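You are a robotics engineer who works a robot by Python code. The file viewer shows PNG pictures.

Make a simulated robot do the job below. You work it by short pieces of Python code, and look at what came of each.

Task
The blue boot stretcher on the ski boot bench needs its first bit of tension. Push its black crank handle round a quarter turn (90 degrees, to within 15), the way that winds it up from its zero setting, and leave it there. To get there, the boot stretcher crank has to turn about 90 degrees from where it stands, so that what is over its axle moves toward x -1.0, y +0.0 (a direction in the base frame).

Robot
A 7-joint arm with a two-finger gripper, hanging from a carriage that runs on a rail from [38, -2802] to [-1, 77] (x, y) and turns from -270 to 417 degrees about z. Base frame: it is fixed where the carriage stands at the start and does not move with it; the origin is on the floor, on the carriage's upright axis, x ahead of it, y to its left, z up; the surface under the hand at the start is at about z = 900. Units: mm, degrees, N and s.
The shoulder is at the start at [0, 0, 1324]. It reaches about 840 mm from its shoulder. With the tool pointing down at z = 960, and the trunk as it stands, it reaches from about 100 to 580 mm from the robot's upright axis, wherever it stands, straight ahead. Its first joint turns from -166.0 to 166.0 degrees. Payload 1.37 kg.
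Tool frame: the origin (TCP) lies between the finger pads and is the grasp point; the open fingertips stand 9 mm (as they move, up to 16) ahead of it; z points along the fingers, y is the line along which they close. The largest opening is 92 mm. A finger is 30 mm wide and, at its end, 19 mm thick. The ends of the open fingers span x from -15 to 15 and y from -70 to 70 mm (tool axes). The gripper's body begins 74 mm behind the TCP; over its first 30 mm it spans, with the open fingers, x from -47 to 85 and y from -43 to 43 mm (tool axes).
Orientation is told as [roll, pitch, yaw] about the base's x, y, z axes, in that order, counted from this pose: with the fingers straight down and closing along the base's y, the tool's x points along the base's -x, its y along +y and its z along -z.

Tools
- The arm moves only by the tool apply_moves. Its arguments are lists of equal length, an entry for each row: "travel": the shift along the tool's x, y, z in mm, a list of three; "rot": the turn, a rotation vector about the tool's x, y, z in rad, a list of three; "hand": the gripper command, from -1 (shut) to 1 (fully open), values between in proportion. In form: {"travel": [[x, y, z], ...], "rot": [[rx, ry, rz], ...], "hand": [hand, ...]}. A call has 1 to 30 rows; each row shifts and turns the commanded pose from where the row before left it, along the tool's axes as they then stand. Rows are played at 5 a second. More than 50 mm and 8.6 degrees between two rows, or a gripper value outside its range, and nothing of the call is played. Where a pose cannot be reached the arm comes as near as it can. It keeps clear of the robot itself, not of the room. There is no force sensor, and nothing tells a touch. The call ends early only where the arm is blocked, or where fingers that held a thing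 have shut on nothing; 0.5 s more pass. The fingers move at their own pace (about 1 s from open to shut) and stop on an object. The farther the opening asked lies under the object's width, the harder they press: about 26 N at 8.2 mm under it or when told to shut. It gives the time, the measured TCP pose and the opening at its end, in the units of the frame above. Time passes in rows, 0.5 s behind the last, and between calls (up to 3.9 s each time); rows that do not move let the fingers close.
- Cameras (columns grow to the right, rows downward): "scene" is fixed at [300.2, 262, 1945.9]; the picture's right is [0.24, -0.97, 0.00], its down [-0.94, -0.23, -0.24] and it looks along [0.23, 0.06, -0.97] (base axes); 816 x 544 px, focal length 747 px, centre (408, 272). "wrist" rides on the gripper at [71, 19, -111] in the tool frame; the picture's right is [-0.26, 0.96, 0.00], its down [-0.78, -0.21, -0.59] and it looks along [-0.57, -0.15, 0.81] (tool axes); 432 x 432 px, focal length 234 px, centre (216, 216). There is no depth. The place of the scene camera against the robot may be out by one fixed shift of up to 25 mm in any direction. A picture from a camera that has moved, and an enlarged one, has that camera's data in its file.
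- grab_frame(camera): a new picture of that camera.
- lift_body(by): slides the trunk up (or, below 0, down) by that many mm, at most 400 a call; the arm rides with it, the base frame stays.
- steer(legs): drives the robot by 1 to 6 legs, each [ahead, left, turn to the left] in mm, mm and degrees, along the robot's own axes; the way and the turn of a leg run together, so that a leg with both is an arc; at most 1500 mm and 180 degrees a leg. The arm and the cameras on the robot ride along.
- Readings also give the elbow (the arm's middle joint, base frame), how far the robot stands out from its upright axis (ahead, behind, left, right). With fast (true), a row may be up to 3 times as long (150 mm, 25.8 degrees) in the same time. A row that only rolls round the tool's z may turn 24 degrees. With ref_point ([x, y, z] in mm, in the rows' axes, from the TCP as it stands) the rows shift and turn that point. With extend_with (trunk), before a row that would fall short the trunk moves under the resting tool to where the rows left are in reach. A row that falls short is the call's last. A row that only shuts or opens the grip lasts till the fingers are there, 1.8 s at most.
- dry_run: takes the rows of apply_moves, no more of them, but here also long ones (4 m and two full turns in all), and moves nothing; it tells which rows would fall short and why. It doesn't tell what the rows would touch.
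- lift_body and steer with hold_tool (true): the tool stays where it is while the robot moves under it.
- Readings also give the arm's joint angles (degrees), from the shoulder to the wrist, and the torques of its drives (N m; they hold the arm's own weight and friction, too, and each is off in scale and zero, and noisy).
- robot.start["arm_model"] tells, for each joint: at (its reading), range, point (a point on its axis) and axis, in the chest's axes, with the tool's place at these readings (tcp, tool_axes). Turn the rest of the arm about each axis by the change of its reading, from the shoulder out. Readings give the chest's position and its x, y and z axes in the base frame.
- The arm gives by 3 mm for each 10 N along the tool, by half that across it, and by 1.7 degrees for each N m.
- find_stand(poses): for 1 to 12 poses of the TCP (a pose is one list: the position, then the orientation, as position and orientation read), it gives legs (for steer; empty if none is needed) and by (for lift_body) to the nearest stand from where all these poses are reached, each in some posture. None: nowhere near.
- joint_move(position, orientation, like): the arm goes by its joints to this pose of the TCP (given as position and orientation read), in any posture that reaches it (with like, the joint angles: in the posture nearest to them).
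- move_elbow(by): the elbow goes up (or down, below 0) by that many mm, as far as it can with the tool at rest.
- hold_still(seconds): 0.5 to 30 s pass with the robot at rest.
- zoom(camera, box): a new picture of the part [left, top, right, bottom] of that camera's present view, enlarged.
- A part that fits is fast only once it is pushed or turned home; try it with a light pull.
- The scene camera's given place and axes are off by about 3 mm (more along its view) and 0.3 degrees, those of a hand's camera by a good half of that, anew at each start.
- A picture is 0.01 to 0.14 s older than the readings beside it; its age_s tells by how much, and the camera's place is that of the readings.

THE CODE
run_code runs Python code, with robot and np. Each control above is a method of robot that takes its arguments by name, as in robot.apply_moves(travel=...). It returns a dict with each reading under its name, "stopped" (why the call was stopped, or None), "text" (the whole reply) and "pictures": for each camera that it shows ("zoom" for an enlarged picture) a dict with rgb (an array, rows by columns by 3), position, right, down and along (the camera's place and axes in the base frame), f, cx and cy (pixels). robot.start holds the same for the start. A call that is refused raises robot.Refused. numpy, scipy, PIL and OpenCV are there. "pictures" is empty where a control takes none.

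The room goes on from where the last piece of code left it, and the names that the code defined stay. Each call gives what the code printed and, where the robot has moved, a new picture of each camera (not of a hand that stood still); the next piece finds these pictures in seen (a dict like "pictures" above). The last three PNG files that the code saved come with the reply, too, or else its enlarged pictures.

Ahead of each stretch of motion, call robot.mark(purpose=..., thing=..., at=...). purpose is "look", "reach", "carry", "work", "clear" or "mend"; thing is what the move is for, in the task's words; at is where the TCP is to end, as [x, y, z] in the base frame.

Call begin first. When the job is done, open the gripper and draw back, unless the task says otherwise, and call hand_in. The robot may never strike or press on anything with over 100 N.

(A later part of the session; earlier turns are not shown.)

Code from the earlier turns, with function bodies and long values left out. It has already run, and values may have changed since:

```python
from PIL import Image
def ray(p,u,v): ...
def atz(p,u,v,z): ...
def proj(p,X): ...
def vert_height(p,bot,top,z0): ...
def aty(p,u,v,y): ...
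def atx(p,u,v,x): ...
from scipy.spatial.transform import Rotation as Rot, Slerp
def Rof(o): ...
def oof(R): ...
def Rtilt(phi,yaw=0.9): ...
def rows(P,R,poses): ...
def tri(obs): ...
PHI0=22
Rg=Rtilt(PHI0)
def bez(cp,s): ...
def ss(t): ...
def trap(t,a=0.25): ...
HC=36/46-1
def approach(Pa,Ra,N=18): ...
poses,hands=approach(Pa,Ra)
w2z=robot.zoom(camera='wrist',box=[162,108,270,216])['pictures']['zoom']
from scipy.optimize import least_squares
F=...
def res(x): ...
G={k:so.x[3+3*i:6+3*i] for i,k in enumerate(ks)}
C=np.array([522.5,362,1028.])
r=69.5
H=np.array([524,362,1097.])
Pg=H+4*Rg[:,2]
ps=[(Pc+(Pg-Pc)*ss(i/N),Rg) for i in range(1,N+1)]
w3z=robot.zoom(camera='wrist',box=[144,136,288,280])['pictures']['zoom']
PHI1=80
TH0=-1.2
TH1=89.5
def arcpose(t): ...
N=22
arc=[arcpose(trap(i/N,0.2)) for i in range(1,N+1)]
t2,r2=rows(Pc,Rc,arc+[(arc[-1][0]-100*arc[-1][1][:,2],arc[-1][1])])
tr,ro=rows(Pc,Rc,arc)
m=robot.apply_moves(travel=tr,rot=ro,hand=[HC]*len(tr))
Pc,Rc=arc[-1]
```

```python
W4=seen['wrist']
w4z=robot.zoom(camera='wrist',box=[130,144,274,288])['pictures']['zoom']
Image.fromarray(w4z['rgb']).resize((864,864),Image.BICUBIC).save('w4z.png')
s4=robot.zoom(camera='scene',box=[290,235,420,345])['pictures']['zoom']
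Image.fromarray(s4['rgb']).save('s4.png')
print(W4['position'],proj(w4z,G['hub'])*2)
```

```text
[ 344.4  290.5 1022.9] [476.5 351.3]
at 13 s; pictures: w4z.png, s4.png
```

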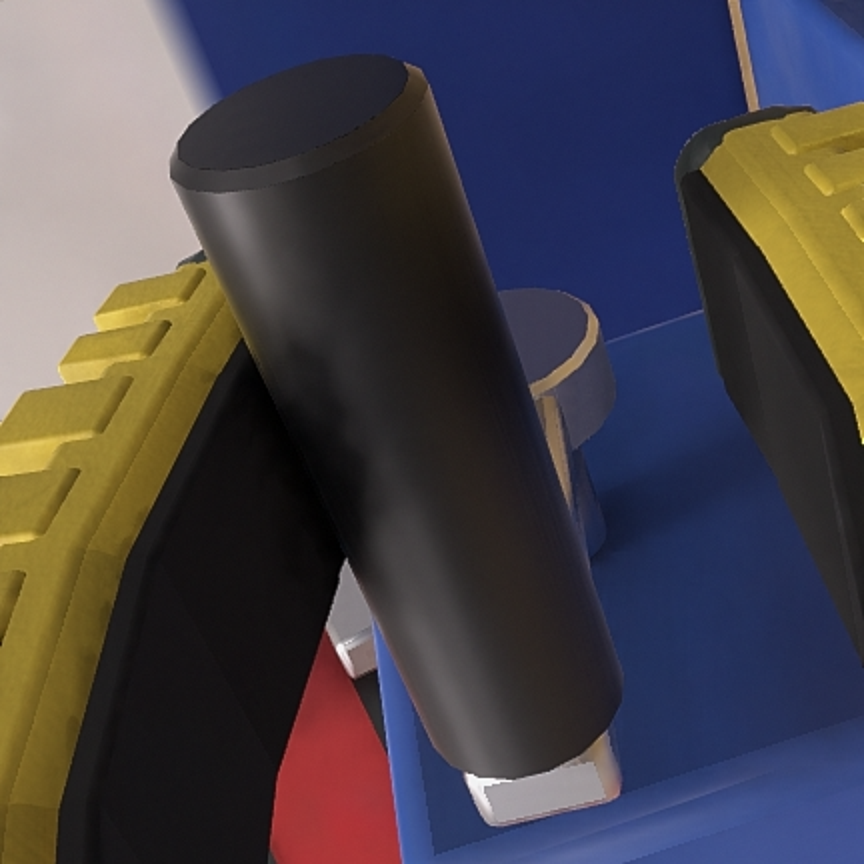

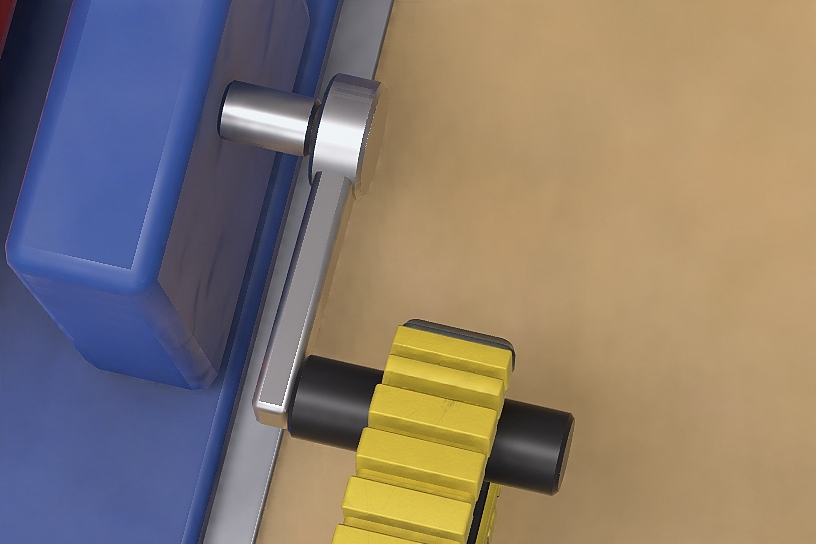

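```python
F['hub']+=[(w4z,252.5,172.5,0)]
F['hend']+=[(w3z,170,53.5,0)]
F['armtop']+=[(w3z,262,398,0)]
F['hend2']=[(w4z,146,55,0),(s4,566,455,1)]
F['armtop2']=[(w4z,271.5,396,0),(s4,270,417,1)]
ks=list(F)
x0=np.concatenate([[0,0,0]]+[tri([f[:3] for f in F[k]])[0] for k in ks])
so=least_squares(res,x0)
print(so.x[:3],np.abs(so.fun).max())
G={k:so.x[3+3*i:6+3*i] for i,k in enumerate(ks)}
for k in ('hub','hend','armtop','hend2','armtop2'):
    d=Rot.from_euler('z',-1,degrees=True).apply(G[k]-G['hub']); print(k,G[k],round(np.degrees(np.arctan2(-d[0],d[2])),1),round(np.hypot(d[0],d[2]),1))
```

```text
[ 4.2  4.6 21.6] 2.3602480032299695
hub [ 521.5  400.1 1025.8] -0.0 0.0
hend [ 524.   331.8 1096.9] -1.1 71.1
armtop [ 522.4  407.1 1105.7] -0.7 79.9
hend2 [ 453.   330.4 1034. ] 83.3 70.2
armtop2 [ 444.2  406.3 1035. ] 83.2 77.7
at 13 s; pictures: none, as the robot has not moved
```

```python
fin=[arcpose(1+0.062*ss(i/3)) for i in (1,2,3)]
Pe,Re=fin[-1]
N=9
back=[(Pe-100*ss((i-1)/(N-1))*Re[:,2]-7*min(1,i/2)*Re[:,1],Re) for i in range(1,N+1)]
t2,r2=rows(Pc,Rc,fin+back)
d=robot.dry_run(travel=t2,rot=r2,hand=[HC]*len(t2));print(d['text'])
if 'every row' in d['text']:
    robot.mark(purpose='work',thing='black crank handle',at=Pe.tolist())
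    m=robot.apply_moves(travel=t2[:3],rot=r2[:3],hand=[HC]*3); print(m['position'],m['joint torques'],m['stopped'])
    if not m['stopped']:
        robot.mark(purpose='clear',thing='black crank handle',at=back[-1][0].tolist())
        m=robot.apply_moves(travel=t2[3:],rot=r2[3:],hand=[1]*N); print(m['text'],m['stopped'])
        Pc,Rc=back[-1]
```

```text
every row is in reach
[457.1, 360.9, 1016.3] [-0.56, 13.05, 10.18, 5.64, -0.3, -0.78, 0.07] None
t: 15.9
position: [359.6, 359.8, 1034.0]
orientation: [-83.6, -0.3, 90.9]
gripper_width: 91.7
joint angles: [-68.1, 4.8, 19.0, 40.2, -94.3, -66.6, 25.9]
joint torques: [-0.62, 10.29, 10.21, 6.49, -0.89, -0.72, 0.08]
elbow: [39.2, 100.9, 1164.3]
joints allow a turn about the tool's z of: [140.0, -210.0]
trunk travel left (down, up): [-489.0, 171.0]
robot x, y, heading: [-2.0, -2.7, 0.0]
stands out: [378.0, 94.0, 405.0, 94.0]
chest position: [0.4, -0.1, 1448.0]
chest axes: [[1.0, 0.0, 0.0], [0.0, 1.0, 0.0], [0.0, 0.0, 1.0]] None
at 16 s; pictures: scene, wrist
```

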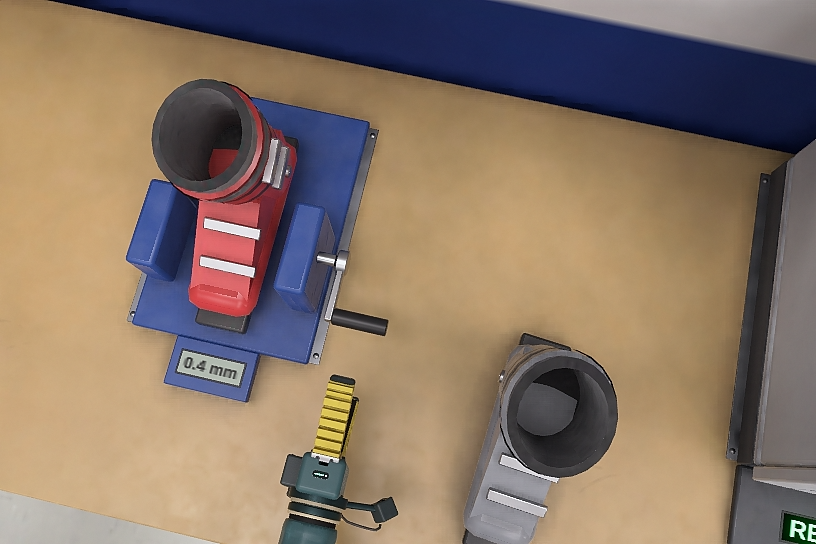

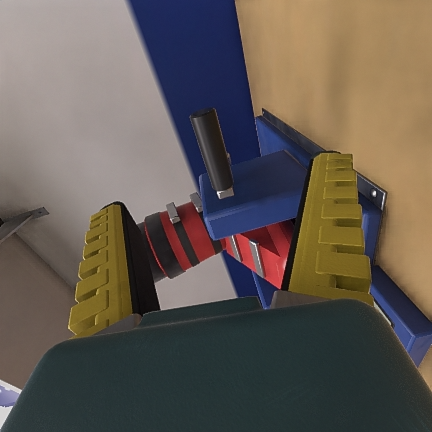

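```python
w5z=robot.zoom(camera='wrist',box=[160,100,268,208])['pictures']['zoom']
s5=robot.zoom(camera='scene',box=[290,235,420,345])['pictures']['zoom']
from PIL import ImageDraw
im=Image.fromarray(w5z['rgb']).resize((864,864),Image.BICUBIC);dr=ImageDraw.Draw(im)
for t in (75,90,105):
    th=np.radians(t-1)
    for rr,dy in ((70.5,-68.5),(79,7)):
        X=G['hub']+Rot.from_euler('z',1,degrees=True).apply([-rr*np.sin(th),dy,rr*np.cos(th)])
        u,v=proj(w5z,X)*2; dr.ellipse([u-4,v-4,u+4,v+4],fill='lime'); dr.text((u+6,v),str(t),fill='lime')
im.save('w5z.png');Image.fromarray(s5['rgb']).save('s5.png')
```

```text
at 16 s; pictures: w5z.png, s5.png
```

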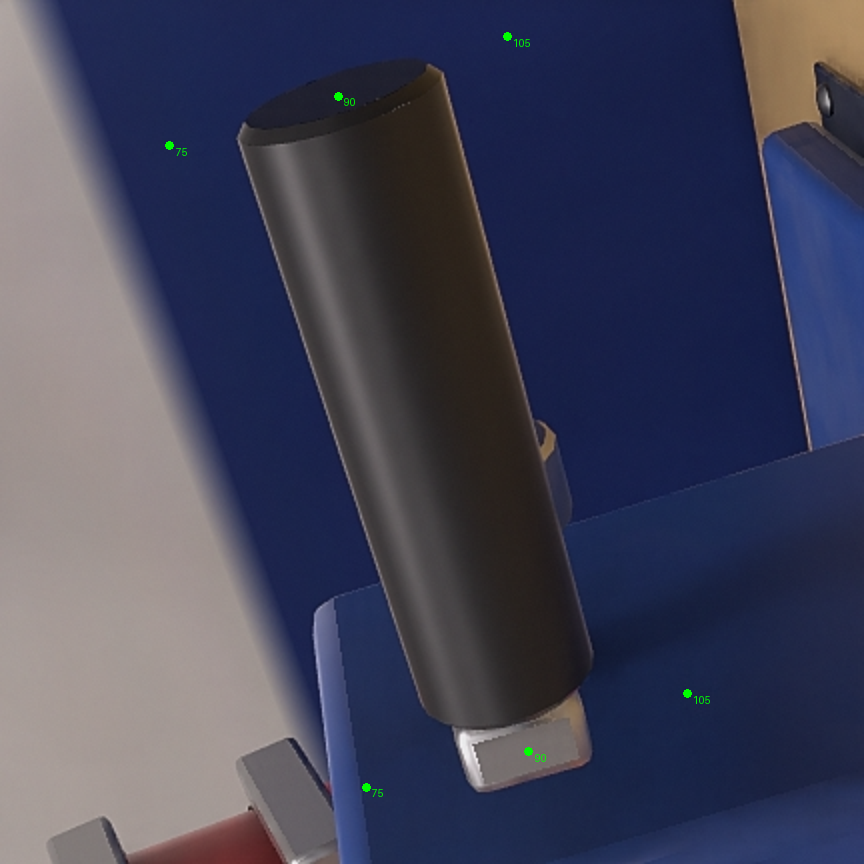

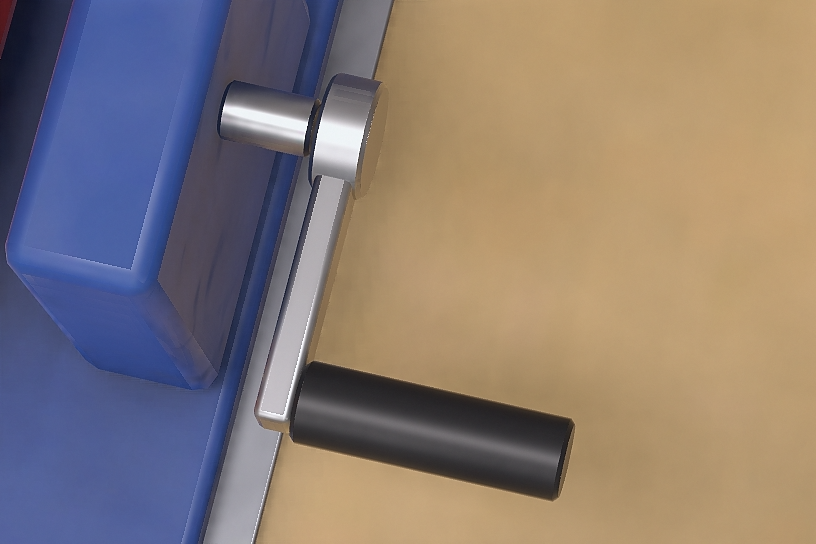

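Request:
hand_in()

```text
Handed in.
```

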